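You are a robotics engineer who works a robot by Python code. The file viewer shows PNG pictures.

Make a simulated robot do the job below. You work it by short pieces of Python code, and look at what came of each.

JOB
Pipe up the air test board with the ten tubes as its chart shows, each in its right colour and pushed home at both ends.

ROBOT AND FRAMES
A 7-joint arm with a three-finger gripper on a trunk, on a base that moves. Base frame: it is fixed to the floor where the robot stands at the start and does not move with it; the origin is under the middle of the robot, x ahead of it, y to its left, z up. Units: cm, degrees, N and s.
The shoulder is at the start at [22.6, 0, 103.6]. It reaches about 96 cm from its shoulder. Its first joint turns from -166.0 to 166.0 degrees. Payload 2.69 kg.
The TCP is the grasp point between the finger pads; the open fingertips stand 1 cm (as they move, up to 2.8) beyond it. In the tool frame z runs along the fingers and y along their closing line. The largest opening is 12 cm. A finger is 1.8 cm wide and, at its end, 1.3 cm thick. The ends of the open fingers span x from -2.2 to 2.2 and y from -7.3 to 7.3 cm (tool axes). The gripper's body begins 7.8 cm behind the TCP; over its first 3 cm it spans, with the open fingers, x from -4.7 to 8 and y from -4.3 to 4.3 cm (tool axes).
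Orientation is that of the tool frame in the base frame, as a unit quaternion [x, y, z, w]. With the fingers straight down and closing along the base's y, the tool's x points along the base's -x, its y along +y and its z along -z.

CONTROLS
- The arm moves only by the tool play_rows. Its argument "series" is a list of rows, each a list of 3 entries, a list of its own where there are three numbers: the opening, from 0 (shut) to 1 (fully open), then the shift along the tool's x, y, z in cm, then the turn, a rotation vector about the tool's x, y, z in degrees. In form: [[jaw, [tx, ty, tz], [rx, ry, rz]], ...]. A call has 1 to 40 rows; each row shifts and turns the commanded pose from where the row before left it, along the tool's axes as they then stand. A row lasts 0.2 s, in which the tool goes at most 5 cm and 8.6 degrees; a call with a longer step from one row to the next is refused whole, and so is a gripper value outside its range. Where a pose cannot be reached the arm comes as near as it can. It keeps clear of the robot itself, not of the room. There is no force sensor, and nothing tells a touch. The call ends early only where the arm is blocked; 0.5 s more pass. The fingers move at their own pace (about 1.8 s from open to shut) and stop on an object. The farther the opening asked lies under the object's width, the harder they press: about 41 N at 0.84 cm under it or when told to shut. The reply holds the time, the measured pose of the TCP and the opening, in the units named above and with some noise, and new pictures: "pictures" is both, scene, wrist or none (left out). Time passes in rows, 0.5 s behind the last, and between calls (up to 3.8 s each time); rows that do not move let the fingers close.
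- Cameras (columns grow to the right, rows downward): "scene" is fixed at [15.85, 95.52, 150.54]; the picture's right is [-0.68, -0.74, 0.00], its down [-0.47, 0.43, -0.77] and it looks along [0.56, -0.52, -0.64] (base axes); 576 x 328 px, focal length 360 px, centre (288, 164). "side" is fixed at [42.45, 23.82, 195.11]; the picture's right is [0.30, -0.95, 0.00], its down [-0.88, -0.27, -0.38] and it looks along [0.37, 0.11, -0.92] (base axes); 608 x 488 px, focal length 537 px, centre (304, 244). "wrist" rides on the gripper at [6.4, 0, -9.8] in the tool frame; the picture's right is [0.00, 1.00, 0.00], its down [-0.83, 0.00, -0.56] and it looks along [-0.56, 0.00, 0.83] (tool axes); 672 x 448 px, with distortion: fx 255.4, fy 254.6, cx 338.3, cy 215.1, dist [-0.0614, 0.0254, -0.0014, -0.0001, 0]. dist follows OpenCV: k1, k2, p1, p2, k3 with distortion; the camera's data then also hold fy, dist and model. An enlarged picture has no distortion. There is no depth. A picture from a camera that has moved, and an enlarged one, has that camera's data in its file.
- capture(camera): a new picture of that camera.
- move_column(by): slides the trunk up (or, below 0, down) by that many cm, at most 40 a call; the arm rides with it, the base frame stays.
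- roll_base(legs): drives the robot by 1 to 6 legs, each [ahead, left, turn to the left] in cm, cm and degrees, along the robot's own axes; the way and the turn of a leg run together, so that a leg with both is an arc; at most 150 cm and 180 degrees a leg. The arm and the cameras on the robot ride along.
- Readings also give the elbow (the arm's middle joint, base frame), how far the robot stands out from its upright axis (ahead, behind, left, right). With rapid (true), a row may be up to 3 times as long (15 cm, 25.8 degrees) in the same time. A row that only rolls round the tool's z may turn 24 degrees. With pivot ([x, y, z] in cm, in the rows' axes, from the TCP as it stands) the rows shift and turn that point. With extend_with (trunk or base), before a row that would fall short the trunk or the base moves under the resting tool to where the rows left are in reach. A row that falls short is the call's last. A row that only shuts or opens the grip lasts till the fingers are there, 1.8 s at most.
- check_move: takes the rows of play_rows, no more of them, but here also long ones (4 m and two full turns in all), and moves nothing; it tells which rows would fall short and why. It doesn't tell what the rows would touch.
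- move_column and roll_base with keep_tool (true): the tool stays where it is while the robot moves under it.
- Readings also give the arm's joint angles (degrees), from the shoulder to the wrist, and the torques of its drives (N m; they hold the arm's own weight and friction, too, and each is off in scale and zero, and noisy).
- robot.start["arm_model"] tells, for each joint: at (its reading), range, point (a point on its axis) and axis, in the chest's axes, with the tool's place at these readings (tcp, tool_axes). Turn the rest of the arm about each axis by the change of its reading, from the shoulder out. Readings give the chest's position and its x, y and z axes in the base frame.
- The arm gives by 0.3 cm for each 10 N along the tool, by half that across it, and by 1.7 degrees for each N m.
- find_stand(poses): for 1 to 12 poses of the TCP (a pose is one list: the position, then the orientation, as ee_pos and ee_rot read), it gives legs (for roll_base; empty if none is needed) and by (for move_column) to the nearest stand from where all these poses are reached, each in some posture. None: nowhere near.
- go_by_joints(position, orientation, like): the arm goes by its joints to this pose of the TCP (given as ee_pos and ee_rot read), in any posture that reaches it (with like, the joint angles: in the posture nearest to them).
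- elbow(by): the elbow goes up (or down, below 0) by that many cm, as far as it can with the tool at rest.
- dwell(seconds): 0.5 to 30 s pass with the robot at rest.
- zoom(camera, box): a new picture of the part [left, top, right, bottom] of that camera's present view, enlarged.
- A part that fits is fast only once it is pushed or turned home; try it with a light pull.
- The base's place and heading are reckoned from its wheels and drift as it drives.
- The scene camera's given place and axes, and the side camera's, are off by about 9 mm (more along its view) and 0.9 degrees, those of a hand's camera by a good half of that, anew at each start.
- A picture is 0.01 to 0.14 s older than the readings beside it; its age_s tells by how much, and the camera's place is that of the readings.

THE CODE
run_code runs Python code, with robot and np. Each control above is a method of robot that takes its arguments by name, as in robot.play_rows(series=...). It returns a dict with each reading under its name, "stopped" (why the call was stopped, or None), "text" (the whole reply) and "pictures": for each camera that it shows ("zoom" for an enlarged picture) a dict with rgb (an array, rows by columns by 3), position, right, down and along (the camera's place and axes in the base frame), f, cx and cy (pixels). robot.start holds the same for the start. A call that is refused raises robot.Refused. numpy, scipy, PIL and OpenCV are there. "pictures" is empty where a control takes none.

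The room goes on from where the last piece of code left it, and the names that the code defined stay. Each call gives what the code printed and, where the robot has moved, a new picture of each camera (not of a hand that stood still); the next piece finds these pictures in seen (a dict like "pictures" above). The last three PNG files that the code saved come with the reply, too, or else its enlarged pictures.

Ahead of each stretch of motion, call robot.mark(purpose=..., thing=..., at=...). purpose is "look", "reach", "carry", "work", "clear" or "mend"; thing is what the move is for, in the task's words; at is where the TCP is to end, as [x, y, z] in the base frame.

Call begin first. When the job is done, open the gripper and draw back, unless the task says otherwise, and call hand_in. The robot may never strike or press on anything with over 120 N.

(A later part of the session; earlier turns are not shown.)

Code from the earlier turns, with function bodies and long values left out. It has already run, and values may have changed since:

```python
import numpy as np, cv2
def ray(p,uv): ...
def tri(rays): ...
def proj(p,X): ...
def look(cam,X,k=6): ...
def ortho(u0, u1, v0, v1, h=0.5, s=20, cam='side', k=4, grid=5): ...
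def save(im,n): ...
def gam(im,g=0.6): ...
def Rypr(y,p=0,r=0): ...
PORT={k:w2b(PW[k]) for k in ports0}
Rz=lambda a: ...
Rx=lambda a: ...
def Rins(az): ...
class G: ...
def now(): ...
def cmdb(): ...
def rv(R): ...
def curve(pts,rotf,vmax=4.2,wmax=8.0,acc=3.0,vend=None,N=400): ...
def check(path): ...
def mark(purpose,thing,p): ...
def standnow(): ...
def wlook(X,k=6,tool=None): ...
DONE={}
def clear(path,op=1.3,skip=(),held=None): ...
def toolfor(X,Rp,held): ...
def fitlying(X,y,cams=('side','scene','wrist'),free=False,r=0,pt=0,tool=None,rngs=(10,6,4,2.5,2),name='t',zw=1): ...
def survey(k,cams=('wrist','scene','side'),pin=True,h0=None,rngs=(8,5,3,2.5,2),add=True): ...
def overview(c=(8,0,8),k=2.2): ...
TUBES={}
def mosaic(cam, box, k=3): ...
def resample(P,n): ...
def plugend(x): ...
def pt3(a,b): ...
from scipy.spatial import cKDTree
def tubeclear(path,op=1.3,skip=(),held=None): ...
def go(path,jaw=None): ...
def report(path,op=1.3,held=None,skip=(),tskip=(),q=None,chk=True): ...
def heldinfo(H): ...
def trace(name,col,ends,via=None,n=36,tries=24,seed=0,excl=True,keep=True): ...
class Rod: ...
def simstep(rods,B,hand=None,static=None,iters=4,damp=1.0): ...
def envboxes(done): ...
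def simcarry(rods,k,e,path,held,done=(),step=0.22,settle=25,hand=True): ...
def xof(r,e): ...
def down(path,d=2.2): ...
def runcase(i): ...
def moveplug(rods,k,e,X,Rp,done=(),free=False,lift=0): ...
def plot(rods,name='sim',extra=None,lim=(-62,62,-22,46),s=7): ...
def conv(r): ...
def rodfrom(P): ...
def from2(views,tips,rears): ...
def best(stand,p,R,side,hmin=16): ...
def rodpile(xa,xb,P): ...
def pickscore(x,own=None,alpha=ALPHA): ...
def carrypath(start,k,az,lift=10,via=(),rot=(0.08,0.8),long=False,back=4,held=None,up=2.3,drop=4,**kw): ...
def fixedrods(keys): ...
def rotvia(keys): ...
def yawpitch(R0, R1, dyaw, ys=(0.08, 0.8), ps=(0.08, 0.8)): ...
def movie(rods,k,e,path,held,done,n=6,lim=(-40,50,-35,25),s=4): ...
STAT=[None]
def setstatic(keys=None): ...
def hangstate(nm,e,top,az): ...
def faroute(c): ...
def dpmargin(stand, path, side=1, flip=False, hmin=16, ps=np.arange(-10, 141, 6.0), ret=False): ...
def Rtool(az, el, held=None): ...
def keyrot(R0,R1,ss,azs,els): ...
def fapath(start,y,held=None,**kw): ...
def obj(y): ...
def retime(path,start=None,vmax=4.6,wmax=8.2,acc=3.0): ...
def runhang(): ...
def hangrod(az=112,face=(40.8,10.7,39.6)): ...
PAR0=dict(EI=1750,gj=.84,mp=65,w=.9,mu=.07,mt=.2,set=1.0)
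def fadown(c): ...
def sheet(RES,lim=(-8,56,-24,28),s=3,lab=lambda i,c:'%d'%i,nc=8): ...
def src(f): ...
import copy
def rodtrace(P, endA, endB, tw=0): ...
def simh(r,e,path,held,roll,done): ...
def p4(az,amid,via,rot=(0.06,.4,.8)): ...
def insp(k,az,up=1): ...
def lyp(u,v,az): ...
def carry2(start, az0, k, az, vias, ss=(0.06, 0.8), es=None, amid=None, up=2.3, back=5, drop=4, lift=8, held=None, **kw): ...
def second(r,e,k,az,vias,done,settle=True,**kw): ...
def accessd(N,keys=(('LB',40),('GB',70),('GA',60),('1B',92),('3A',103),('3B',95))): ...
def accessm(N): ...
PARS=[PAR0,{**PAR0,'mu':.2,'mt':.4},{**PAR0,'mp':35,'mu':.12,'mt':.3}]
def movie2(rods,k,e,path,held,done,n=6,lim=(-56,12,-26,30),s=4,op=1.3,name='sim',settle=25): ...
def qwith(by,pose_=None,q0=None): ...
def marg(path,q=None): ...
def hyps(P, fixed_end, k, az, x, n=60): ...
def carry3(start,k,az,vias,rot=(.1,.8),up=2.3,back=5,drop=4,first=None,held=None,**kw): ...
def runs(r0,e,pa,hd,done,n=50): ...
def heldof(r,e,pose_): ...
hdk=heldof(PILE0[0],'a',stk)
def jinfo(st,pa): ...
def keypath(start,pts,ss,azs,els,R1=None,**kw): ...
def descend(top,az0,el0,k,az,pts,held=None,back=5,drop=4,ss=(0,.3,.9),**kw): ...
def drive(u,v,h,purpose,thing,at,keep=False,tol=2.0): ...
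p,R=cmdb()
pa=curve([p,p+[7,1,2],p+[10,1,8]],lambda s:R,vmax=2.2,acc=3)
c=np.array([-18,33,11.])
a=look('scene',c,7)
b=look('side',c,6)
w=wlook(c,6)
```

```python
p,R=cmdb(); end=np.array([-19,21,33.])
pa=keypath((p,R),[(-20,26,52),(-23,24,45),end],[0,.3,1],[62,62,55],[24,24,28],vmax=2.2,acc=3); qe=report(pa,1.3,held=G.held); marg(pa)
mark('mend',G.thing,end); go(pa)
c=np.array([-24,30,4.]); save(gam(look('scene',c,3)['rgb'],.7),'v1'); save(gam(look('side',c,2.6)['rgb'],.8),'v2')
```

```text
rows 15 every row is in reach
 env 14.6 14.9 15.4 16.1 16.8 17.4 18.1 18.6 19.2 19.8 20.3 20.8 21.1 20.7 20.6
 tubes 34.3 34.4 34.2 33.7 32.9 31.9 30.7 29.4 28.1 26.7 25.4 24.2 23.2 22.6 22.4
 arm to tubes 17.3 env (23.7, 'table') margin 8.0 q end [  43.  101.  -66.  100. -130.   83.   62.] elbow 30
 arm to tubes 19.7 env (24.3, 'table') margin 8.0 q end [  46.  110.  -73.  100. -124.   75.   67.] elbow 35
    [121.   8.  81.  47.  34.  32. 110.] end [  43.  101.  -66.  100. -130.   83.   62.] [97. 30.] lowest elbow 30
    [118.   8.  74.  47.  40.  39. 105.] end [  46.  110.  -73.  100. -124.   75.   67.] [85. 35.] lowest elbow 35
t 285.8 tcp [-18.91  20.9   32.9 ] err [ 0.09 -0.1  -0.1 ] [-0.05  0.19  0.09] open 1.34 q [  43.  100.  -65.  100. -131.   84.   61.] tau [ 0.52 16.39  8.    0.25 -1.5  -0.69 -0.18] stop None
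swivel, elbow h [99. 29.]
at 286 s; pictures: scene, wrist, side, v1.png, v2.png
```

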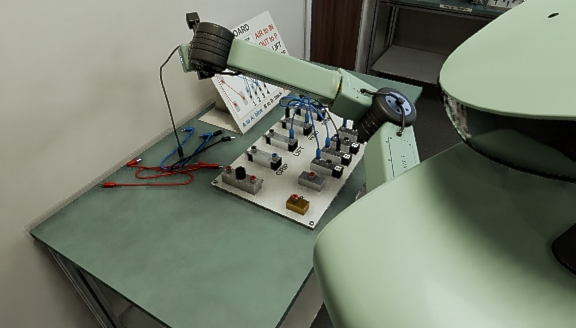

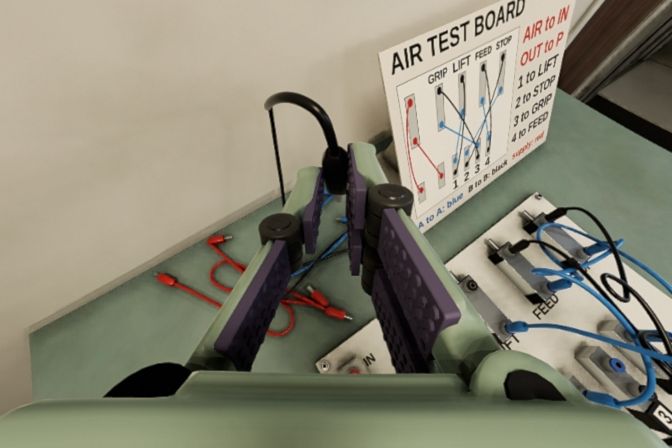

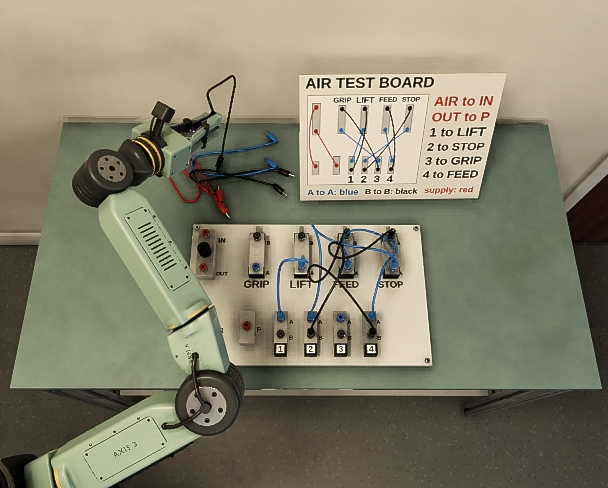

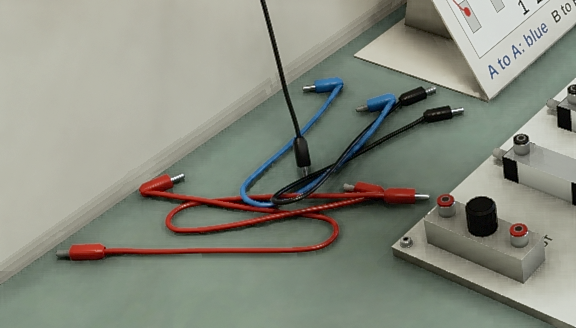

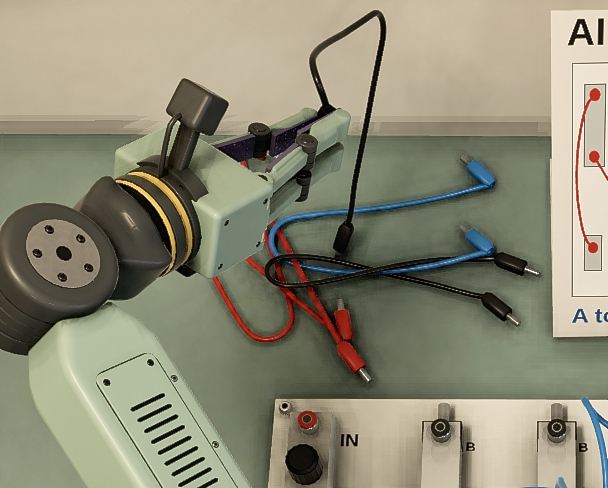

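```python
c=np.array([-22,31,2.]); V=[look('side',c,6),look('scene',c,6)]; save(np.hstack([gam(V[0]['rgb'][80:408],.7),gam(V[1]['rgb'],.7)]),'o')
c=np.array([-18,26,22.]); VV=[look('side',c,2.4),look('scene',c,1.6)]; save(VV[0]['rgb'],'v1'); save(VV[1]['rgb'],'v2')
```

```text
at 286 s; pictures: o.png, v1.png, v2.png
```

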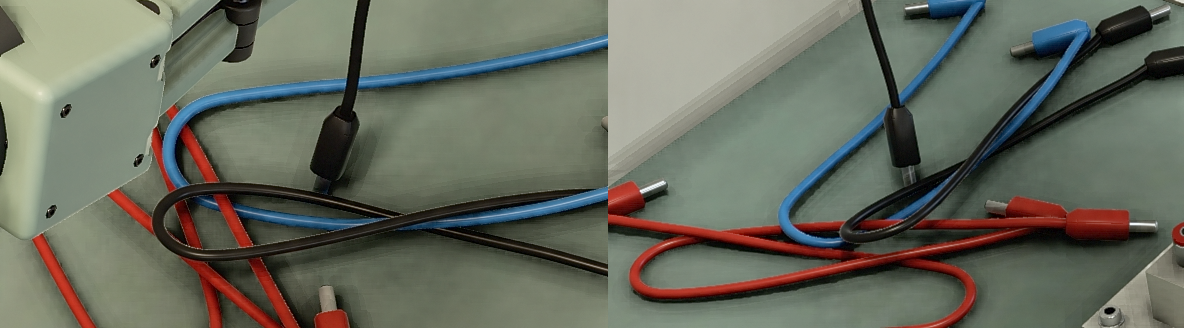

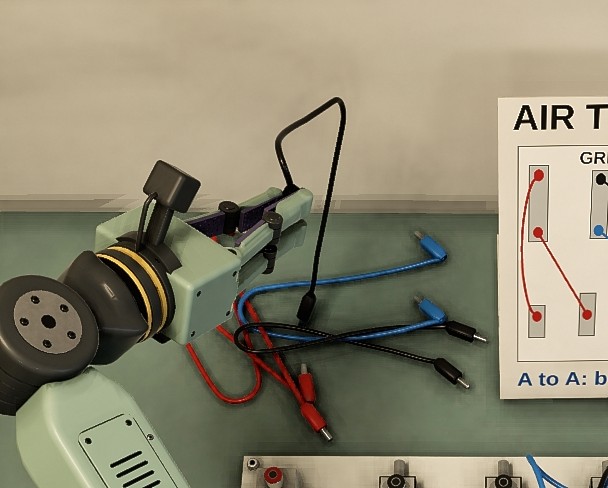

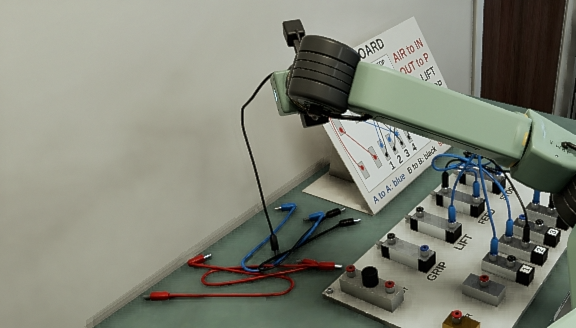

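```python
x0=from2(V,[(321,190+80),(910-608,184)],[(346,113+80),(896-608,108)])
p,R=now(); Xa=p+R@G.held[0]; Ra=R@G.held[1]
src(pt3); print(Xa)
G.M={'side':mosaic('side',(130,50,320,230),3),'scene':mosaic('scene',(120,20,260,200),3)}
A1=tri([ray(VV[0],(278,140)),ray(VV[1],(268,78))])[0]; A2=tri([ray(VV[0],(338,98)),ray(VV[1],(243,110))])[0]; print(A1,A2)
P=trace('K3','K',((Xa-3*Ra[:,0],-Ra[:,0]),plugend(x0)),via=[A1,A2],excl=False); print(P.round(0)[::3]); PK3t=TUBES.pop('K3')
ims=[]
for v in VV:
    im=v['rgb'].copy()
    for q in proj(v,P): cv2.circle(im,tuple(q.round().astype(int)),1,(0,255,0),-1)
    ims.append(im)
save(np.hstack([ims[0][60:388],ims[1]]),'tb')
```

```text
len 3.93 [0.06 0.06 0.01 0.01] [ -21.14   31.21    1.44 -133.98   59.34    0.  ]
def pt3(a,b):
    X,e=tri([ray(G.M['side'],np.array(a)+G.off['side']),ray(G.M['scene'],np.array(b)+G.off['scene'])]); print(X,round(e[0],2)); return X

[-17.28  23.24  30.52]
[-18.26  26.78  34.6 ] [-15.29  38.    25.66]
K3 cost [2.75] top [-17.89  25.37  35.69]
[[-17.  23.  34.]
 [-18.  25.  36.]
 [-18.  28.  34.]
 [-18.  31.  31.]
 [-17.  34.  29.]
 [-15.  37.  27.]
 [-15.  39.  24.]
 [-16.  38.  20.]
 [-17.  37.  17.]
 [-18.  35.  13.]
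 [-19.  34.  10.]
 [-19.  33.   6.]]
at 286 s; pictures: tb.png
```

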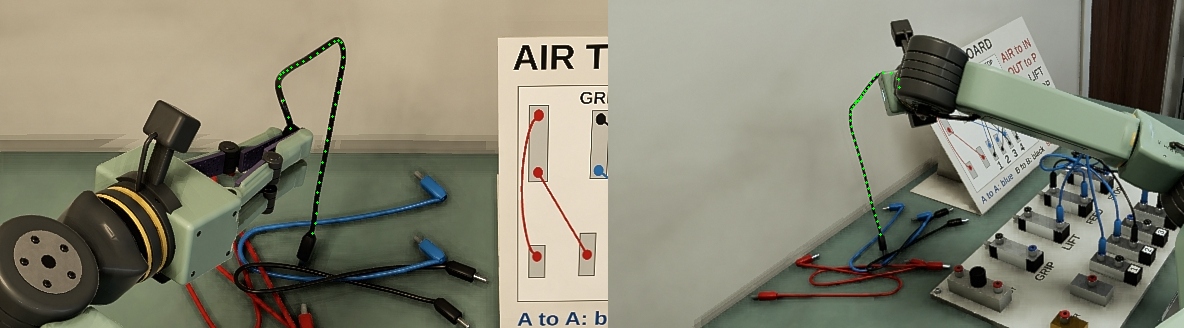

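```python
HY=[]; B=envboxes(DONE); t=cKDTree(resample(PK3t,200)); Rod.par=PAR0
for roll in range(0,360,45):
    for tw in (-1,0,1):
        r,a=rodtrace(PK3t,(Xa,Ra),(x0[:3],Rypr(*x0[3:])@Rx(roll)),tw)
        if abs(a)>200: continue
        for i in range(40): simstep([r],B,static=STAT[0],iters=4)
        d=t.query(r.nodes()[1:-1])[0]; r.fix.pop('b')
        for i in range(60): simstep([r],B,static=STAT[0],iters=4)
        d2=t.query(r.nodes()[1:-1])[0]; print(roll,round(a),d.mean().round(2),'freed',d2.mean().round(2),xof(r,'b').round(0)); HY.append((d.mean()+d2.mean(),r))
rK3=min(HY,key=lambda o:o[0])[1]; st0=cmdb(); hd=heldof(rK3,'a',st0)
CAND={'direct':descend(st0,55,28,'LB',45,[(-13,13,22)],held=G.held),'direct S':descend(st0,55,28,'LB',45,[(-16,8,28),(-12,4,18)],held=G.held),'direct30':descend(st0,55,28,'LB',25,[(-13,13,22)],held=G.held),'direct65':descend(st0,55,28,'LB',62,[(-11,11,22)],held=G.held),
 'west':descend(st0,55,28,'LB',45,[(-22,18,48),(-42,4,52),(-42,0,34),(-24,2,22)],held=G.held),'west2':descend(st0,55,28,'LB',45,[(-22,18,48),(-38,10,50),(-38,6,32),(-22,6,22)],held=G.held)}
RES=[]
for nm,pa in CAND.items():
    rs=[]
    for par in PARS[:2]:
        Rod.par=par; r=copy.deepcopy(rK3); simcarry([r],0,'a',[st0]+down(pa),hd,DONE); xo=xof(r,'b'); rs.append(r); print(nm,len(pa),xo.round(0),pickscore(xo,r.nodes())[0])
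    RES.append((nm,rs,None))
Rod.par=PAR0; sheet(RES,lim=(-50,14,-8,46),s=4,lab=lambda i,c:str(c),nc=6)
```

```text
0 -81 1.87 freed 5.32 [-21.  31.   1. -43.  82.  14.]
45 -36 0.91 freed 5.25 [-21.  31.   1. -44.  82.  14.]
90 9 1.19 freed 5.18 [-21.  31.   1. -45.  82.  13.]
135 54 2.12 freed 5.09 [-21.  31.   1. -46.  82.  13.]
180 99 2.95 freed 4.98 [-21.  31.   1. -47.  82.  13.]
225 144 3.61 freed 4.87 [-21.  31.   1. -48.  82.  13.]
270 -171 3.99 freed 5.54 [-22.  31.   1. -39.  82.  16.]
270 189 4.08 freed 4.75 [-21.  31.   1. -49.  82.  13.]
315 -126 2.97 freed 5.42 [-22.  31.   1. -41.  82.  15.]
direct 12 [-18.  27.   1. 103.   1.   4.] (3.56, 'GB')
direct 12 [-20.  28.   1. 109.   1.   3.] (4.68, 'reg')
direct S 14 [-18.  26.   1. 102.   1.   4.] (3.11, 'GB')
direct S 14 [-20.  27.   1. 109.   1.   3.] (4.56, 'reg')
direct30 13 [-16.  31.   1.  97.   1.   3.] (5.74, 'rod-11')
direct30 13 [-20.  29.   1. 108.   2. -37.] (5.63, 'reg')
direct65 13 [-18.  26.   1. 103.   1.   3.] (2.8, 'GB')
direct65 13 [-20.  28.   1. 109.   1.   2.] (4.78, 'reg')
west 29 [ -30.   10.    1. -148.   11.   -3.] (-0.19, 'board')
west 29 [ -34.   11.    1. -163.    3.   -3.] (2.55, 'knob')
west2 26 [ -29.   14.    1. -158.   14.   -6.] (-0.22, 'board')
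west2 26 [ -32.   16.    1. -170.    1.   -2.] (1.59, 'board')
at 286 s; pictures: sim.png
```

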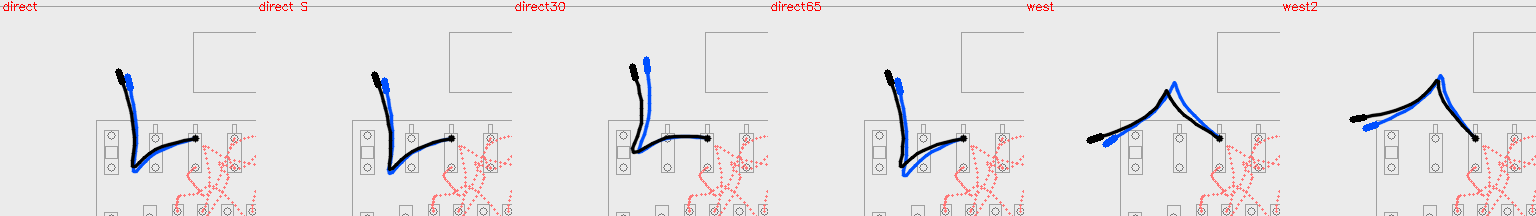

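```python
print('pile model roll',rv(G.held[1].T@hdk[1])); HY=[]
for ra in range(0,360,30):
    out=[]
    for roll in range(0,360,90):
        for tw in (-1,0,1):
            r,a=rodtrace(PK3t,(Xa,Ra@Rx(ra)),(x0[:3],Rypr(*x0[3:])@Rx(roll)),tw)
            if abs(a)>46: continue
            for i in range(30): simstep([r],B,static=STAT[0],iters=4)
            d=t.query(r.nodes()[1:-1])[0]; r.fix.pop('b')
            for i in range(80): simstep([r],B,static=STAT[0],iters=4)
            d2=t.query(r.nodes()[1:-1])[0]; print(ra,round(a),d.mean().round(2),'freed',d2.mean().round(2),xof(r,'b').round(0)); HY.append((d.mean()+d2.mean(),r,ra))
```

```text
pile model roll [-0. -0. -0.]
0 9 1.19 freed 5.42 [-21.  30.   1. -41.  82.  15.]
30 39 1.09 freed 4.09 [-21.  31.   1. -77.  82.  -8.]
60 -21 2.19 freed 2.97 [ -20.   31.    1. -106.   80.  -26.]
90 9 2.3 freed 1.93 [ -19.   31.    1. -128.   77.  -35.]
120 39 2.38 freed 2.51 [ -17.   31.    1. -146.   75.  -34.]
150 -21 3.78 freed 5.5 [ -15.   30.    1. -164.   73.  -33.]
180 9 3.63 freed 9.19 [-13.  28.   1. 174.  72. -30.]
210 39 3.47 freed 11.95 [-11.  26.   1. 151.  71. -28.]
240 -21 2.86 freed 11.98 [-24.  25.   1.  48.  72.  35.]
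270 9 2.88 freed 10.02 [-24.  27.   1.  27.  74.  38.]
300 39 2.92 freed 7.97 [-23.  29.   1.  10.  76.  41.]
330 -21 1.25 freed 6.72 [-22.  30.   1. -10.  79.  33.]
at 286 s; pictures: none, as the robot has not moved
```

```python
RES=[]; HS_=[h for h in HY if h[2] in (30,60,90,120)]
CAND={'direct':descend(st0,55,28,'LB',45,[(-13,13,22)],held=G.held),'west':descend(st0,55,28,'LB',45,[(-22,18,48),(-44,4,52),(-44,2,32),(-24,4,20)],held=G.held),'south':descend(st0,55,28,'LB',45,[(-19,18,48),(-14,8,50),(-14,8,32)],held=G.held)}
for nm,pa in CAND.items():
    rs=[]
    for _,r0,ra in HS_:
        Rod.par=PARS[1]; r=copy.deepcopy(r0); simcarry([r],0,'a',[st0]+down(pa),heldof(r0,'a',st0),DONE); xo=xof(r,'b'); rs.append(r); print(nm,ra,len(pa),xo.round(0),pickscore(xo,r.nodes())[0])
    RES.append((nm,rs,None))
Rod.par=PAR0; sheet(RES,lim=(-50,14,-8,46),s=6,lab=lambda i,c:str(c),nc=3)
```

```text
direct 30 12 [-19.  29.   1. 161.   9.  -0.] (0.47, 'table')
direct 60 12 [-18.  29.   1. 161.   9.   0.] (0.47, 'table')
direct 90 12 [-17.  29.   1. 162.   9.   0.] (0.45, 'table')
direct 120 12 [-15.  28.   1. 160.   6.   1.] (2.1, 'chart')
west 30 30 [ -33.   13.    1. -165.    4.   -3.] (2.95, 'knob')
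west 60 30 [ -31.   13.    1. -163.    6.   -2.] (1.33, 'board')
west 90 30 [ -30.   13.    1. -158.    8.   -1.] (0.42, 'table')
west 120 30 [ -29.   12.    1. -153.   11.   -1.] (-0.27, 'board')
south 30 20 [ -13.   17.    1. -162.    5.   -2.] (-0.35, 'board')
south 60 20 [ -11.   17.    1. -167.    1.   -2.] (-0.51, 'board')
south 90 20 [  -9.   17.    1. -175.    1.   -1.] (-0.54, 'board')
south 120 20 [ -7.  17.   1. 176.   1.  -0.] (-0.57, 'board')
at 286 s; pictures: sim.png
```

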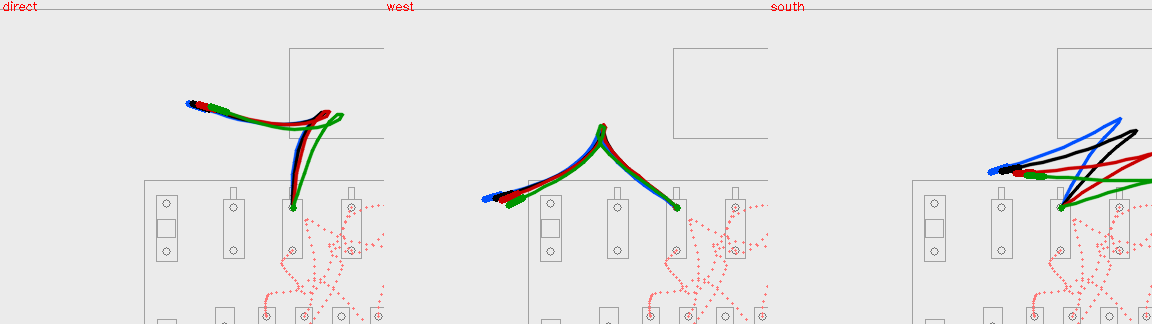

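```python
def descend2(top,az0,el0,k,az,pts,ss,held=None,back=4,drop=4,**kw):
    gp,gR=toolfor(PORT[k]+[0,0,2.3],Rins(az),held or G.held); a=Rz(az)[:,0]
    return keypath(top,[*pts,gp-a*back+[0,0,drop],gp+[0,0,1],gp],[0,ss[0],ss[1]],[az0,az0,az],[el0,28,28],R1=gR,**kw)
CAND={'1Ba':descend2(st0,55,28,'1B',100,[(-20,19,48),(-40,0,52),(-40,-6,32),(-20,-12,18)],(.2,.85)),
      '1Bb':descend2(st0,55,28,'1B',100,[(-20,19,48),(-36,-2,52),(-32,-8,30),(-14,-12,18)],(.2,.85)),
      '1Bc':descend2(st0,55,28,'1B',100,[(-20,19,48),(-44,2,52),(-44,-4,26),(-24,-12,14)],(.2,.85))}
RES=[]; FST={}
for nm,pa in CAND.items():
    rs=[]; print(nm,jinfo(standnow(),pa))
    for _,r0,ra in HS_:
        Rod.par=PARS[1] if ra in (30,90) else PAR0; r=copy.deepcopy(r0); simcarry([r],0,'a',[st0]+down(pa),heldof(r0,'a',st0),DONE); xo=xof(r,'b'); rs.append(r); print('  ',ra,len(pa),xo.round(0),pickscore(xo,r.nodes())[0])
    RES.append((nm,rs,None)); FST[nm]=rs
Rod.par=PAR0; sheet(RES,lim=(-56,14,-24,30),s=6,lab=lambda i,c:str(c),nc=3)
```

```text
1Ba (-8, 122)
   30 31 [-35.   2.   1. 137.   1.  31.] (3.66, 'AIR')
   60 31 [ -30.   -2.    1. -167.   10.  -11.] (0.09, 'board')
   90 31 [-32.   3.   1. 171.   6.  -3.] (2.3, 'board')
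   120 31 [ -29.   -0.    1. -173.   14.   -3.] (-0.23, 'board')
1Bb (-2, 120)
   30 29 [-31.   2.   1. 128.   8.  43.] (1.97, 'board')
   60 29 [ -29.   -1.    1. -177.   14.   -4.] (-0.23, 'board')
   90 29 [-29.   3.   1. 179.  34.  45.] (1.03, 'board')
   120 29 [ -27.   -0.    1. -172.   25.   -1.] (0.32, 'board')
1Bc (-15, 120)
   30 32 [-36.   3.   1. 140.   1.  30.] (4.9, 'AIR')
   60 32 [ -31.   -0.    1. -172.    8.   -5.] (0.43, 'table')
   90 32 [-35.   5.   1. 164.  11.   3.] (0.61, 'table')
   120 32 [ -29.   -1.    1. -172.   14.   -3.] (-0.23, 'board')
at 286 s; pictures: sim.png
```

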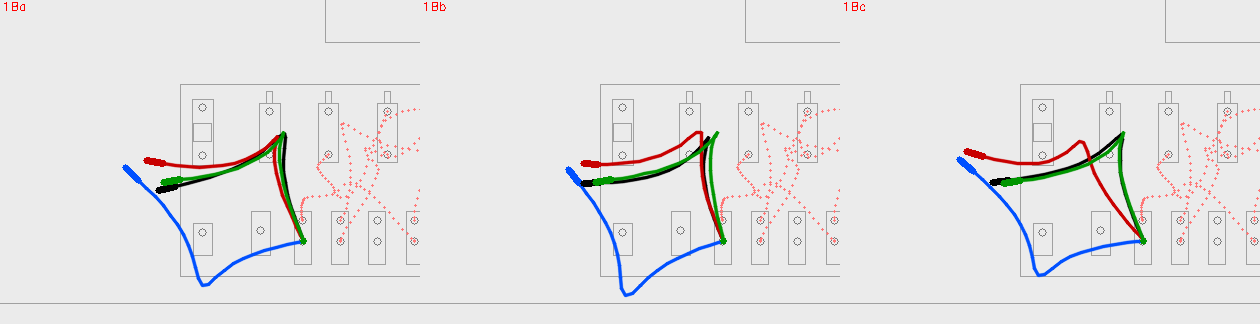

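```python
save(ortho(-56,0,2,45,h=.5,s=20,cam='scene',k=5),'o')
CAND={'w1':descend(st0,55,28,'LB',45,[(-20,19,46),(-42,6,52),(-44,4,32),(-24,4,20)],held=G.held),
      'w2':descend(st0,55,28,'LB',45,[(-20,19,46),(-40,6,52),(-42,6,26),(-24,6,14)],held=G.held),
      'w3':descend(st0,55,28,'LB',30,[(-20,19,46),(-40,6,52),(-42,6,30),(-24,8,18)],held=G.held),
      'w4':descend2(st0,55,28,'LB',55,[(-20,19,46),(-40,6,52),(-42,4,30),(-22,2,18)],(.2,.8))}
RES=[]
for nm,pa in CAND.items():
    rs=[]; print(nm,jinfo(standnow(),pa))
    for _,r0,ra in HS_:
        Rod.par=PARS[1] if ra in (30,90) else PAR0; r=copy.deepcopy(r0); simcarry([r],0,'a',[st0]+down(pa),heldof(r0,'a',st0),DONE); xo=xof(r,'b'); rs.append(r); print('  ',ra,len(pa),xo.round(0),pickscore(xo,r.nodes())[0])
    RES.append((nm,rs,None)); FST[nm]=rs
Rod.par=PAR0; sheet(RES,lim=(-50,14,-10,36),s=5,lab=lambda i,c:str(c),nc=4)
```

```text
w1 (3, 72)
   30 29 [ -33.   14.    1. -168.    4.   -3.] (2.8, 'board')
   60 29 [ -29.   13.    1. -157.   14.   -2.] (-0.23, 'board')
   90 29 [ -30.   14.    1. -160.    8.   -2.] (0.43, 'table')
   120 29 [ -29.   13.    1. -157.   14.   -1.] (-0.23, 'board')
w2 (5, 70)
   30 29 [ -32.   15.    1. -169.    1.   -2.] (1.33, 'board')
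   60 29 [ -29.   14.    1. -160.   14.   -2.] (-0.23, 'board')
   90 29 [ -29.   15.    1. -164.    1.   -1.] (-0.53, 'board')
   120 29 [ -29.   14.    1. -159.   14.   -1.] (-0.23, 'board')
w3 (5, 60)
   30 28 [ -31.   16.    1. -168.    1.   -2.] (0.85, 'board')
   60 28 [ -29.   15.    1. -163.    1.   -1.] (-0.54, 'board')
   90 28 [ -29.   15.    1. -164.    1.   -0.] (-0.55, 'board')
   120 28 [ -29.   14.    1. -161.   14.   -1.] (-0.24, 'board')
w4 (3, 79)
   30 29 [ -32.   14.    1. -165.    6.   -3.] (2.22, 'board')
   60 29 [ -29.   13.    1. -156.   14.   -2.] (-0.23, 'board')
   90 29 [ -30.   14.    1. -159.    8.   -2.] (0.43, 'table')
   120 29 [ -29.   13.    1. -156.   14.   -1.] (-0.23, 'board')
at 286 s; pictures: o.png, sim.png
```

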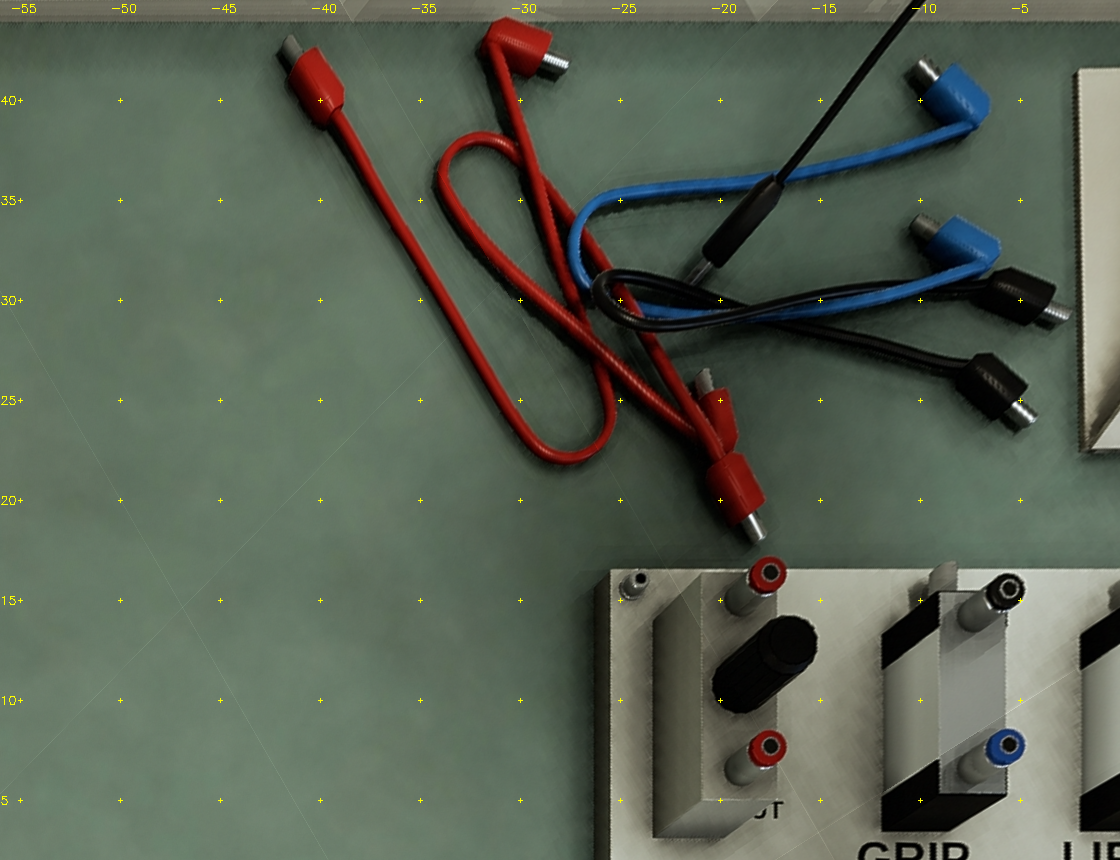

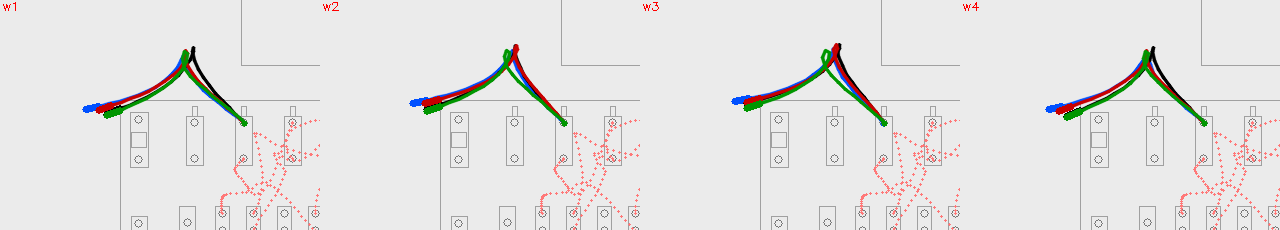

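```python
def desc3(pts,azs,ss,k='LB',back=5,drop=4,**kw):
    gp,gR=toolfor(PORT[k]+[0,0,2.3],Rins(azs[-1]),G.held); a=Rz(azs[-1])[:,0]
    return keypath(st0,[*pts,gp-a*back+[0,0,drop],gp+[0,0,1],gp],ss,azs,[28]*len(azs),R1=gR,**kw)
CAND={'s1':desc3([(-20,19,46),(-40,0,52),(-40,-3,34),(-22,0,22)],[55,55,40,45],[0,.1,.5,.9]),
      's2':desc3([(-20,19,46),(-38,-4,52),(-36,-6,34),(-18,-2,24)],[55,55,35,45],[0,.1,.5,.9]),
      's3':desc3([(-20,19,46),(-42,0,52),(-44,-4,34),(-22,0,28)],[55,55,30,45],[0,.1,.5,.9],drop=7)}
RES=[]
for nm,pa in CAND.items():
    rs=[]; print(nm,jinfo(standnow(),pa)); marg(pa)
    for _,r0,ra in HS_:
        Rod.par=PARS[1] if ra in (30,90) else PAR0; r=copy.deepcopy(r0); simcarry([r],0,'a',[st0]+down(pa),heldof(r0,'a',st0),DONE); xo=xof(r,'b'); rs.append(r); print('  ',ra,len(pa),xo.round(0),pickscore(xo,r.nodes())[0])
    RES.append((nm,rs,None)); FST[nm]=rs
Rod.par=PAR0; sheet(RES,lim=(-50,14,-10,36),s=5,lab=lambda i,c:str(c),nc=3)
```

```text
s1 (-5, 74)
    [91.  0. 52.  5. 16.  0. 66.] end [  69.   96.  -95.  114. -148.   62.   83.] [82. 25.] lowest elbow 25
    [90.  0. 30.  5. 17.  0. 60.] end [  61.  124. -117.  114. -147.   46.  112.] [48. 40.] lowest elbow 30
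   30 29 [ -32.    8.    1. -145.    7.  -30.] (2.04, 'board')
   60 29 [ -29.    8.    1. -139.   23.  -37.] (0.43, 'board')
   90 29 [ -30.    6.    1. -145.   23.   38.] (0.53, 'board')
   120 29 [ -28.    2.    1. -141.   36.   18.] (0.45, 'reg')
s2 (-5, 78)
    [89.  0. 53.  5. 16.  0. 67.] end [  69.   95.  -94.  114. -148.   63.   81.] [84. 24.] lowest elbow 24
    [86.  0. 30.  5. 17.  0. 60.] end [  61.  124. -117.  114. -147.   46.  112.] [48. 40.] lowest elbow 30
   30 29 [ -30.    5.    1. -138.   21.   35.] (0.42, 'board')
   60 29 [ -27.    6.    1. -134.   34.  -31.] (-0.31, 'reg')
   90 29 [ -27.    3.    1. -144.   43.   10.] (-0.25, 'reg')
   120 29 [ -26.    1.    2. -151.   39.  -43.] (0.98, 'reg')
s3 (-11, 74)
    [91.  0. 52. 11. 16.  0. 55.] end [  69.   97.  -95.  114. -148.   61.   83.] [81. 26.] lowest elbow 26
    [90.  0. 30. 11. 17.  0. 56.] end [  61.  124. -117.  114. -147.   46.  112.] [48. 41.] lowest elbow 30
   30 31 [ -31.    7.    1. -147.   18.   40.] (1.0, 'table')
   60 31 [ -28.    6.    1. -139.   34.  -31.] (-0.0, 'reg')
   90 31 [ -29.    6.    1. -141.   23.   41.] (0.46, 'board')
   120 31 [ -27.    3.    1. -144.   39.   29.] (0.01, 'reg')
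at 286 s; pictures: sim.png
```

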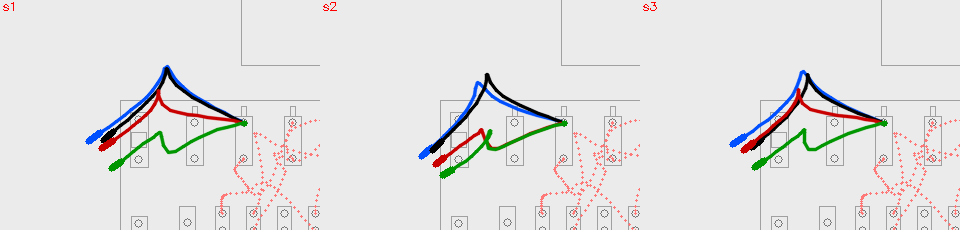

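```python
best_=None
for pts,azs in [([(-19,21,46),(-26,16,54),(-44,7,50),(-42,5,32),(-24,5,20)],[55,55,55,45]),([(-19,21,46),(-26,16,54),(-44,7,50),(-42,5,32),(-24,5,20)],[55,58,70,45]),([(-19,21,46),(-26,16,54),(-44,8,50),(-42,7,32),(-24,6,20)],[55,55,40,45])]:
    pa=desc3(pts,azs,[0,.1,.5,.9],vmax=3.2); print(azs,len(pa),jinfo(standnow(),pa),check(pa)); marg(pa)
    for _,r0,ra in HS_[1:3]:
        Rod.par=PARS[1] if ra in (30,90) else PAR0; r=copy.deepcopy(r0); simcarry([r],0,'a',[st0]+down(pa),heldof(r0,'a',st0),DONE); xo=xof(r,'b'); print('  ',ra,xo.round(0),pickscore(xo,r.nodes())[0])
Rod.par=PAR0
```

```text
[55, 55, 55, 45] 35 (2, 71) every row is in reach
    [93.  3. 59.  8. 13.  2. 80.] end [  69.   85.  -88.  114. -151.   67.   72.] [95. 19.] lowest elbow 19
    [93.  4. 50.  8. 16.  0. 81.] end [  69.   99.  -97.  114. -148.   60.   85.] [79. 27.] lowest elbow 27
   60 [ -29.   14.    1. -159.   14.   -2.] (-0.23, 'board')
   90 [ -30.   15.    1. -162.    1.   -1.] (-0.22, 'board')
[55, 58, 70, 45] 35 (6, 73) every row is in reach
    [94.  6. 62.  6. 12. 12. 94.] end [  69.   81.  -85.  114. -152.   70.   68.] [101.  16.] lowest elbow 16
    [93. 14. 56.  6. 15.  2. 93.] end [  69.   91.  -91.  114. -149.   64.   78.] [88. 22.] lowest elbow 22
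   60 [ -29.   14.    1. -159.   14.   -2.] (-0.23, 'board')
   90 [ -30.   15.    1. -166.    1.   -1.] (0.11, 'board')
[55, 55, 40, 45] 35 (-6, 71) would fall short: row 13, 14, 15 (row 13: joint 2, 6 at its end (1 is at the shoulder); short by 1.5 cm and 1.0 degrees; another posture of the arm reaches the last pose; with extend_with the robot looks for a place from which the rows are in reach)
    [93.  0. 48. 13. 17.  0. 65.] end [  68.  103.  -99.  114. -147.   58.   89.] [74. 29.] lowest elbow 29
    [95.  0. 30. 13. 17.  0. 59.] end [  60.  124. -117.  114. -147.   46.  113.] [48. 41.] lowest elbow 30
   60 [ -29.   15.    1. -161.   14.   -2.] (-0.23, 'board')
   90 [ -29.   15.    1. -163.    1.   -0.] (-0.54, 'board')
at 286 s; pictures: scene, wrist, side
```

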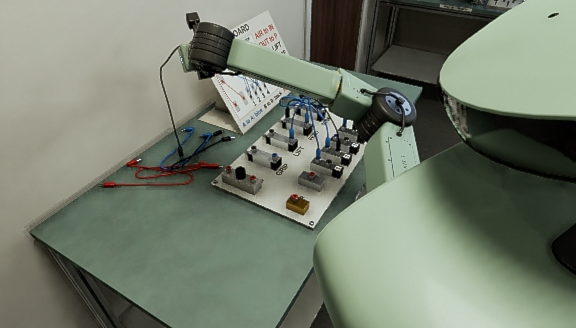

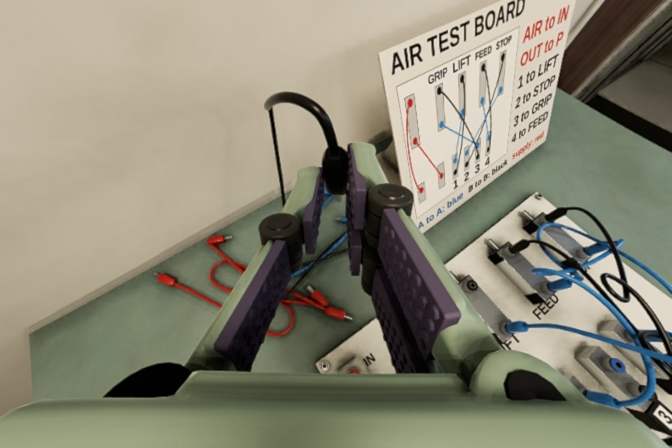

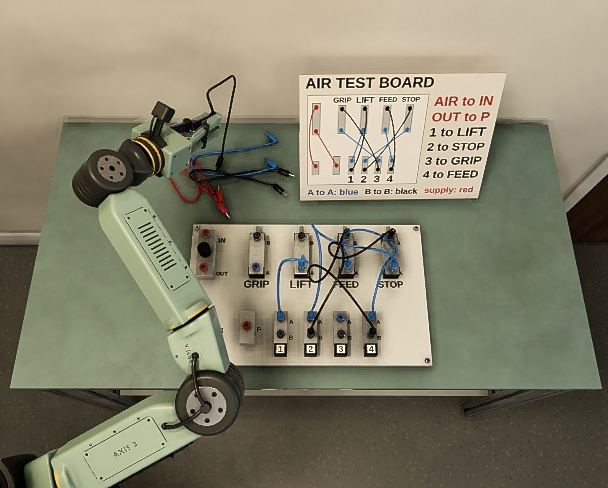

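```python
pa=keypath(st0,[(-21,27,42),(-23,23,54),(-42,6,54),(-42,4,42),(-39,4,31)],[0,.15,.85],[55,58,70],[28,28,28],vmax=3.2); print(len(pa),check(pa)); marg(pa)
print([p.round(0).tolist() for p,R in pa[::2]])
if 'every' in check(pa):
    mark('carry',G.thing,pa[-1][0]); go(pa); overview((-30,16,10),1.9)
```

```text
23 every row is in reach
    [117.   5.  82.   8.  33.  10.  93.] end [  47.  101.  -52.  139. -116.  100.   79.] [92. 31.] lowest elbow 30
    [122.  13.  82.   8.  33.   0. 101.] end [  38.   90.  -47.  139. -124.  112.   71.] [108.  24.] lowest elbow 24
[[-19.0, 21.0, 33.0], [-20.0, 23.0, 37.0], [-21.0, 25.0, 43.0], [-23.0, 24.0, 48.0], [-27.0, 20.0, 52.0], [-31.0, 16.0, 53.0], [-36.0, 11.0, 53.0], [-40.0, 7.0, 50.0], [-41.0, 5.0, 45.0], [-41.0, 4.0, 39.0], [-40.0, 4.0, 33.0], [-39.0, 4.0, 31.0]]
t 290.9 tcp [-38.86   3.97  31.11] err [ 0.14 -0.03  0.11] [-0.04  0.16 -0.12] open 1.34 q [  48.  102.  -52.  139. -115.   98.   79.] tau [-0.24 10.51  6.34 -2.22 -1.56 -0.07 -0.19] stop None
swivel, elbow h [91. 32.]
at 291 s; pictures: scene, wrist, side, v1.png, v2.png
```

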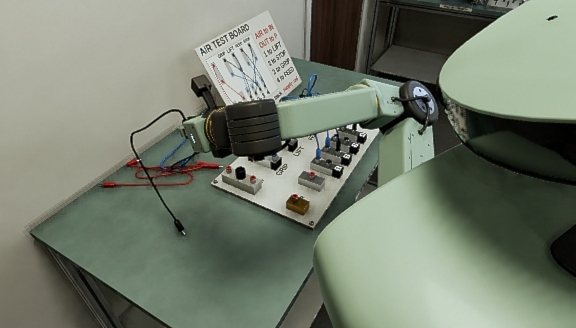

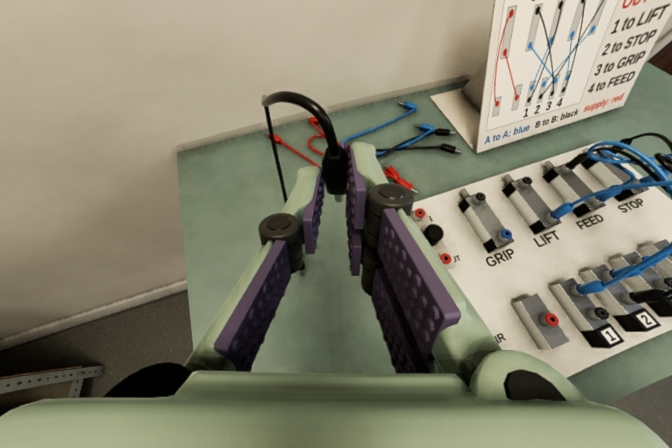

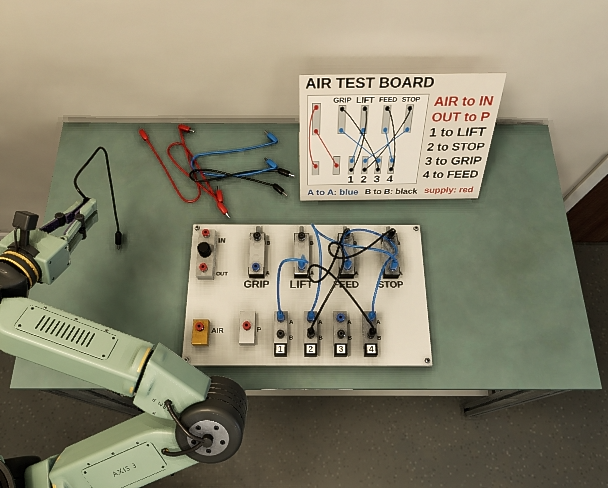

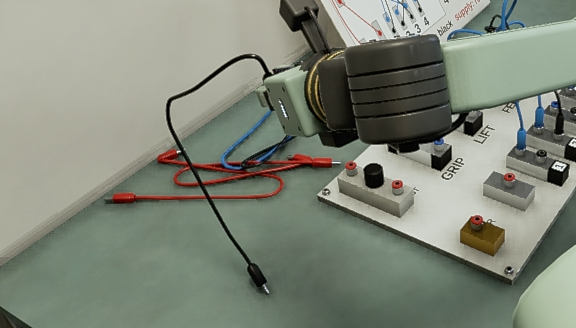

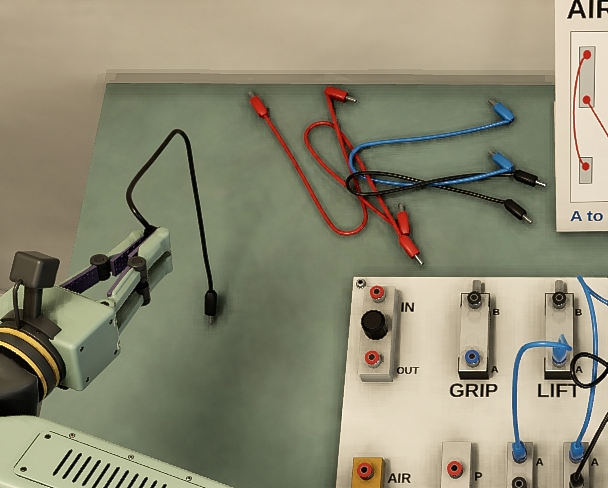

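```python
c=np.array([-30,16,10.]); VV=[look('side',c,1.9),look('scene',c,2.0 if False else 1.9)]
x0=from2(VV,[(209,322),(268,293)],[(211,289),(249,263)])
x0=fitlying(x0[:3],x0[3],cams=('side','scene'),free=True,pt=x0[4],zw=.2)
p,R=now(); Xa=p+R@G.held[0]; Ra=R@G.held[1]
G.M={'side':mosaic('side',(40,120,200,280),3),'scene':mosaic('scene',(100,90,240,250),3)}
A1=tri([ray(VV[0],(129,195)),ray(VV[1],(245,56))])[0]; A2=tri([ray(VV[0],(178,130)),ray(VV[1],(168,103))])[0]; print(A1,A2)
P=trace('K3','K',((Xa-3*Ra[:,0],-Ra[:,0]),plugend(x0)),via=[A1,A2],excl=False); print(P.round(0)[::3]); PK3t=TUBES.pop('K3')
HY=[]; t=cKDTree(resample(PK3t,200))
for par in PARS[:2]:
  Rod.par=par
  for ra in range(0,151,30):
    for roll in range(0,360,90):
        for tw in (-1,0,1):
            r,a=rodtrace(PK3t,(Xa,Ra@Rx(ra)),(x0[:3],Rypr(*x0[3:])@Rx(roll)),tw)
            if abs(a)>46: continue
            for i in range(30): simstep([r],B,static=STAT[0],iters=4)
            d=t.query(r.nodes()[1:-1])[0]; r.fix.pop('b')
            for i in range(80): simstep([r],B,static=STAT[0],iters=4)
            d2=t.query(r.nodes()[1:-1])[0]; print(par['mu'],ra,round(a),d.mean().round(2),'freed',d2.mean().round(2),xof(r,'b').round(0)); HY.append((d.mean()+d2.mean(),r,ra,par))
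Rod.par=PAR0
```

```text
len 4.43 [0.08 0.08 0.02 0.02] [ -42.59   11.2     1.44 -104.69   45.5     0.  ]
plug [ -42.57   11.19    1.16 -104.46   50.11   -8.93] hand off [0. 0. 0.] sd [0.   0.01 0.01 0.21 0.33 0.91] rms 0.38
[-39.1    8.59  34.01] [-40.16  21.87  24.17]
K3 cost [1.39] top [-39.17   8.47  33.92]
[[-38.   7.  32.]
 [-39.   8.  34.]
 [-40.  11.  32.]
 [-40.  14.  29.]
 [-40.  17.  27.]
 [-40.  21.  25.]
 [-40.  23.  22.]
 [-41.  22.  19.]
 [-41.  20.  15.]
 [-41.  18.  12.]
 [-42.  17.   9.]
 [-42.  15.   5.]]
0.07 0 -12 1.09 freed 6.74 [-43.  11.   1. -24.  73.   6.]
0.07 30 18 1.05 freed 4.48 [-43.  11.   1. -60.  73.  -7.]
0.07 60 -42 2.44 freed 2.46 [-42.  12.   1. -89.  70. -16.]
0.07 90 -12 2.51 freed 1.84 [ -41.   12.    1. -113.   67.  -19.]
0.07 120 18 2.53 freed 4.81 [ -40.   12.    1. -135.   65.  -19.]
0.07 150 -42 3.78 freed 8.33 [ -37.   12.    1. -157.   64.  -17.]
0.2 0 -12 1.09 freed 6.76 [-43.  11.   1. -23.  73.   6.]
0.2 30 18 1.05 freed 4.67 [-43.  11.   1. -61.  72.  -8.]
0.2 60 -42 2.44 freed 2.77 [-42.  11.   1. -90.  70. -18.]
0.2 90 -12 2.51 freed 1.64 [ -42.   11.    1. -113.   66.  -21.]
0.2 120 18 2.53 freed 3.0 [ -42.   11.    1. -131.   62.  -22.]
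0.2 150 -42 3.78 freed 5.01 [ -41.   11.    1. -146.   58.  -21.]
at 291 s; pictures: t.png
```

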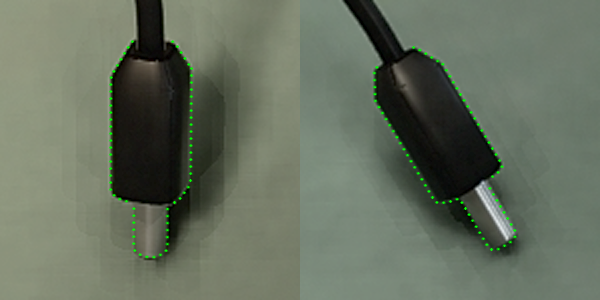

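```python
st0=cmdb(); HS_=[h for h in HY if h[2] in (60,90)]; RES=[]
CAND={'a':desc3([(-34,4,22),(-20,4,17)],[70,70,45],[0,.1,.9]),'b':desc3([(-30,6,31),(-14,8,26)],[70,70,45],[0,.1,.9],drop=7),'c':desc3([(-38,4,16),(-24,6,13)],[70,70,45],[0,.1,.9]),'d':desc3([(-34,8,24),(-18,10,18)],[70,70,25],[0,.1,.7]),'e':desc3([(-34,2,24),(-18,0,18)],[70,70,55],[0,.1,.9])}
for nm,pa in CAND.items():
    rs=[]; print(nm,len(pa),jinfo(standnow(),pa),min(tubeclear(pa,1.3)),min(clear(pa[:-2],1.3,held=G.held)))
    for _,r0,ra,par in HS_:
        Rod.par=par; r=copy.deepcopy(r0); simcarry([r],0,'a',[st0]+down(pa),heldof(r0,'a',st0),DONE); xo=xof(r,'b'); rs.append(r); print('  ',ra,par['mu'],xo.round(0),pickscore(xo,r.nodes())[0])
    RES.append((nm,rs,None)); FST[nm]=rs
Rod.par=PAR0; sheet(RES,lim=(-50,14,-10,36),s=5,lab=lambda i,c:str(c),nc=5)
```

```text
a 16 (2, 78) (1.2, 'B1') (2.67, 'LB')
   60 0.07 [ -29.   12.    1. -154.   14.   -2.] (-0.23, 'board')
   90 0.07 [ -29.   12.    1. -156.   14.   -1.] (-0.23, 'board')
   60 0.2 [ -33.   11.    1. -163.    3.  -40.] (2.61, 'knob')
   90 0.2 [ -34.   11.    1. -162.    8.    4.] (3.37, 'knob')
b 17 (8, 78) (1.2, 'B1') (2.81, 'LA')
   60 0.07 [ -29.   13.    1. -157.   14.   -2.] (-0.23, 'board')
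   90 0.07 [ -27.   14.    1. -160.   25.   -0.] (-0.72, 'reg')
   60 0.2 [ -32.   12.    1. -163.    6.   -2.] (1.66, 'board')
   90 0.2 [-36.  12.   1. 161.  13.  -1.] (0.66, 'table')
c 18 (-1, 72) (1.2, 'B1') (2.53, 'LB')
   60 0.07 [ -29.   12.    1. -154.   14.   -2.] (-0.23, 'board')
   90 0.07 [ -29.   12.    1. -156.   14.   -1.] (-0.23, 'board')
   60 0.2 [ -34.   11.    1. -163.    3.   37.] (2.74, 'knob')
   90 0.2 [ -34.   11.    1. -162.    8.    4.] (3.44, 'knob')
d 18 (7, 63) (2.7, 'B3') (2.63, 'LB')
   60 0.07 [ -29.   14.    1. -159.   14.   -2.] (-0.23, 'board')
   90 0.07 [ -29.   15.    1. -162.   14.   -1.] (-0.23, 'board')
   60 0.2 [ -34.   12.    1. -163.    7.    7.] (3.26, 'knob')
   90 0.2 [ -34.   12.    1. -166.   11.    2.] (0.62, 'table')
e 16 (0, 88) (-0.1, 'B1') (1.99, 'LA')
   60 0.07 [ -29.   11.    1. -151.   11.   -1.] (-0.27, 'board')
   90 0.07 [ -29.   12.    1. -154.   14.   -1.] (-0.23, 'board')
   60 0.2 [ -33.   11.    1. -163.    3.   -3.] (2.53, 'knob')
   90 0.2 [ -33.   11.    1. -161.    6.   15.] (3.03, 'knob')
at 291 s; pictures: sim.png
```

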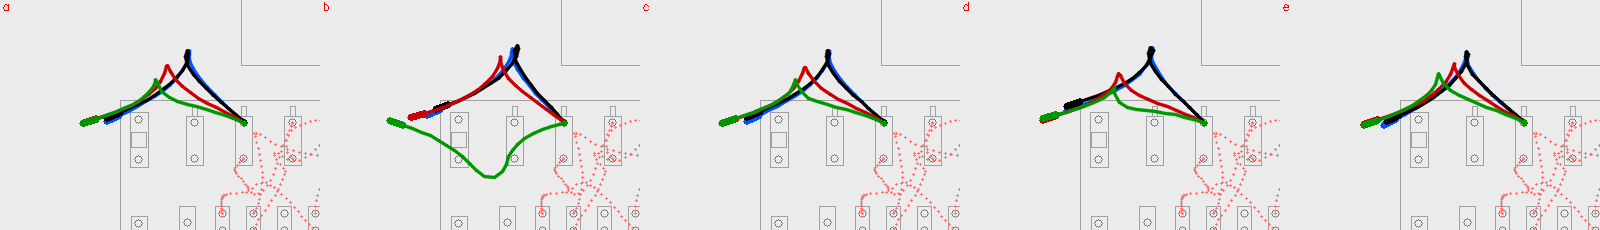

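```python
pa=desc3([(-33,6,23),(-19,6,17)],[70,70,36],[0,.1,.8],vmax=3.0); qe=report(pa,1.3,held=G.held); marg(pa)
if 'every' in check(pa):
    mark('carry',G.thing,pa[-1][0]); go(pa); T,H=survey('LB'); heldinfo(H); overview((-18,10,8),2.2)
```

```text
rows 19 every row is in reach
 env 24.2 22.7 20.4 17.7 15.1 12.6 10.6 9.2 8.2 7.5 7.8 7.5 6.5 6.1 5.4 3.6 2.4 1.4LB 0.9LB
 tubes 32.0 31.1 29.7 27.6 25.3 23.0 20.7 18.5 16.4 14.4 12.4 10.2 8.1 6.4 5.0 3.5 2.4 2.6 2.6
 arm to tubes 9.5 env (10.6, 'AIR') margin 5.0 q end [  64.   82.  -85.  112. -155.   80.   76.] elbow 17
 arm to tubes 9.6 env (11.6, 'OUT') margin 5.0 q end [  64.   95.  -94.  112. -149.   74.   88.] elbow 25
    [98. 22. 62.  5.  9. 17. 93.] end [  64.   82.  -85.  112. -155.   80.   76.] [99. 17.] lowest elbow 17
    [95. 22. 53.  5. 15. 18. 84.] end [  64.   95.  -94.  112. -149.   74.   88.] [83. 25.] lowest elbow 25
t 295.3 tcp [-3.59  9.62 10.37] err [-0.06 -0.13  0.04] [-0.42  0.18 -0.22] open 1.34 q [  64.   82.  -85.  112. -155.   80.   76.] tau [ 0.79 14.74  8.25  1.96 -1.59 -0.31 -0.24] stop None
swivel, elbow h [99. 17.]
['LB', '3A']
pnp [-0.02  0.05  0.09 -0.04  0.01  0.  ] res 0.0035037458328407074
held [-0.06  0.09  0.11  1.61 -1.32  3.9 ] sd [0.02 0.   0.01 0.73 0.19 0.11] rms 0.42
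face [ 0.04 -0.35  2.15] tip [ 0.07 -0.45  0.78] dir [ 0.02 -0.07 -1.  ] true-cmd [ 0.09 -0.19 -0.19]
vs nominal: shift [-0.06  0.09  0.11] rot [ 1.61 -1.32  3.9 ]
  thumb corner [-1.84 -0.62 -0.08]  rear finger inner [-1.32  0.65  0.1 ]  rear finger outer [-2.93  0.74 -0.71]  front finger inner [-0.57  0.61  0.47]
at 295 s; pictures: scene, wrist, side, t.png, v1.png, v2.png
```

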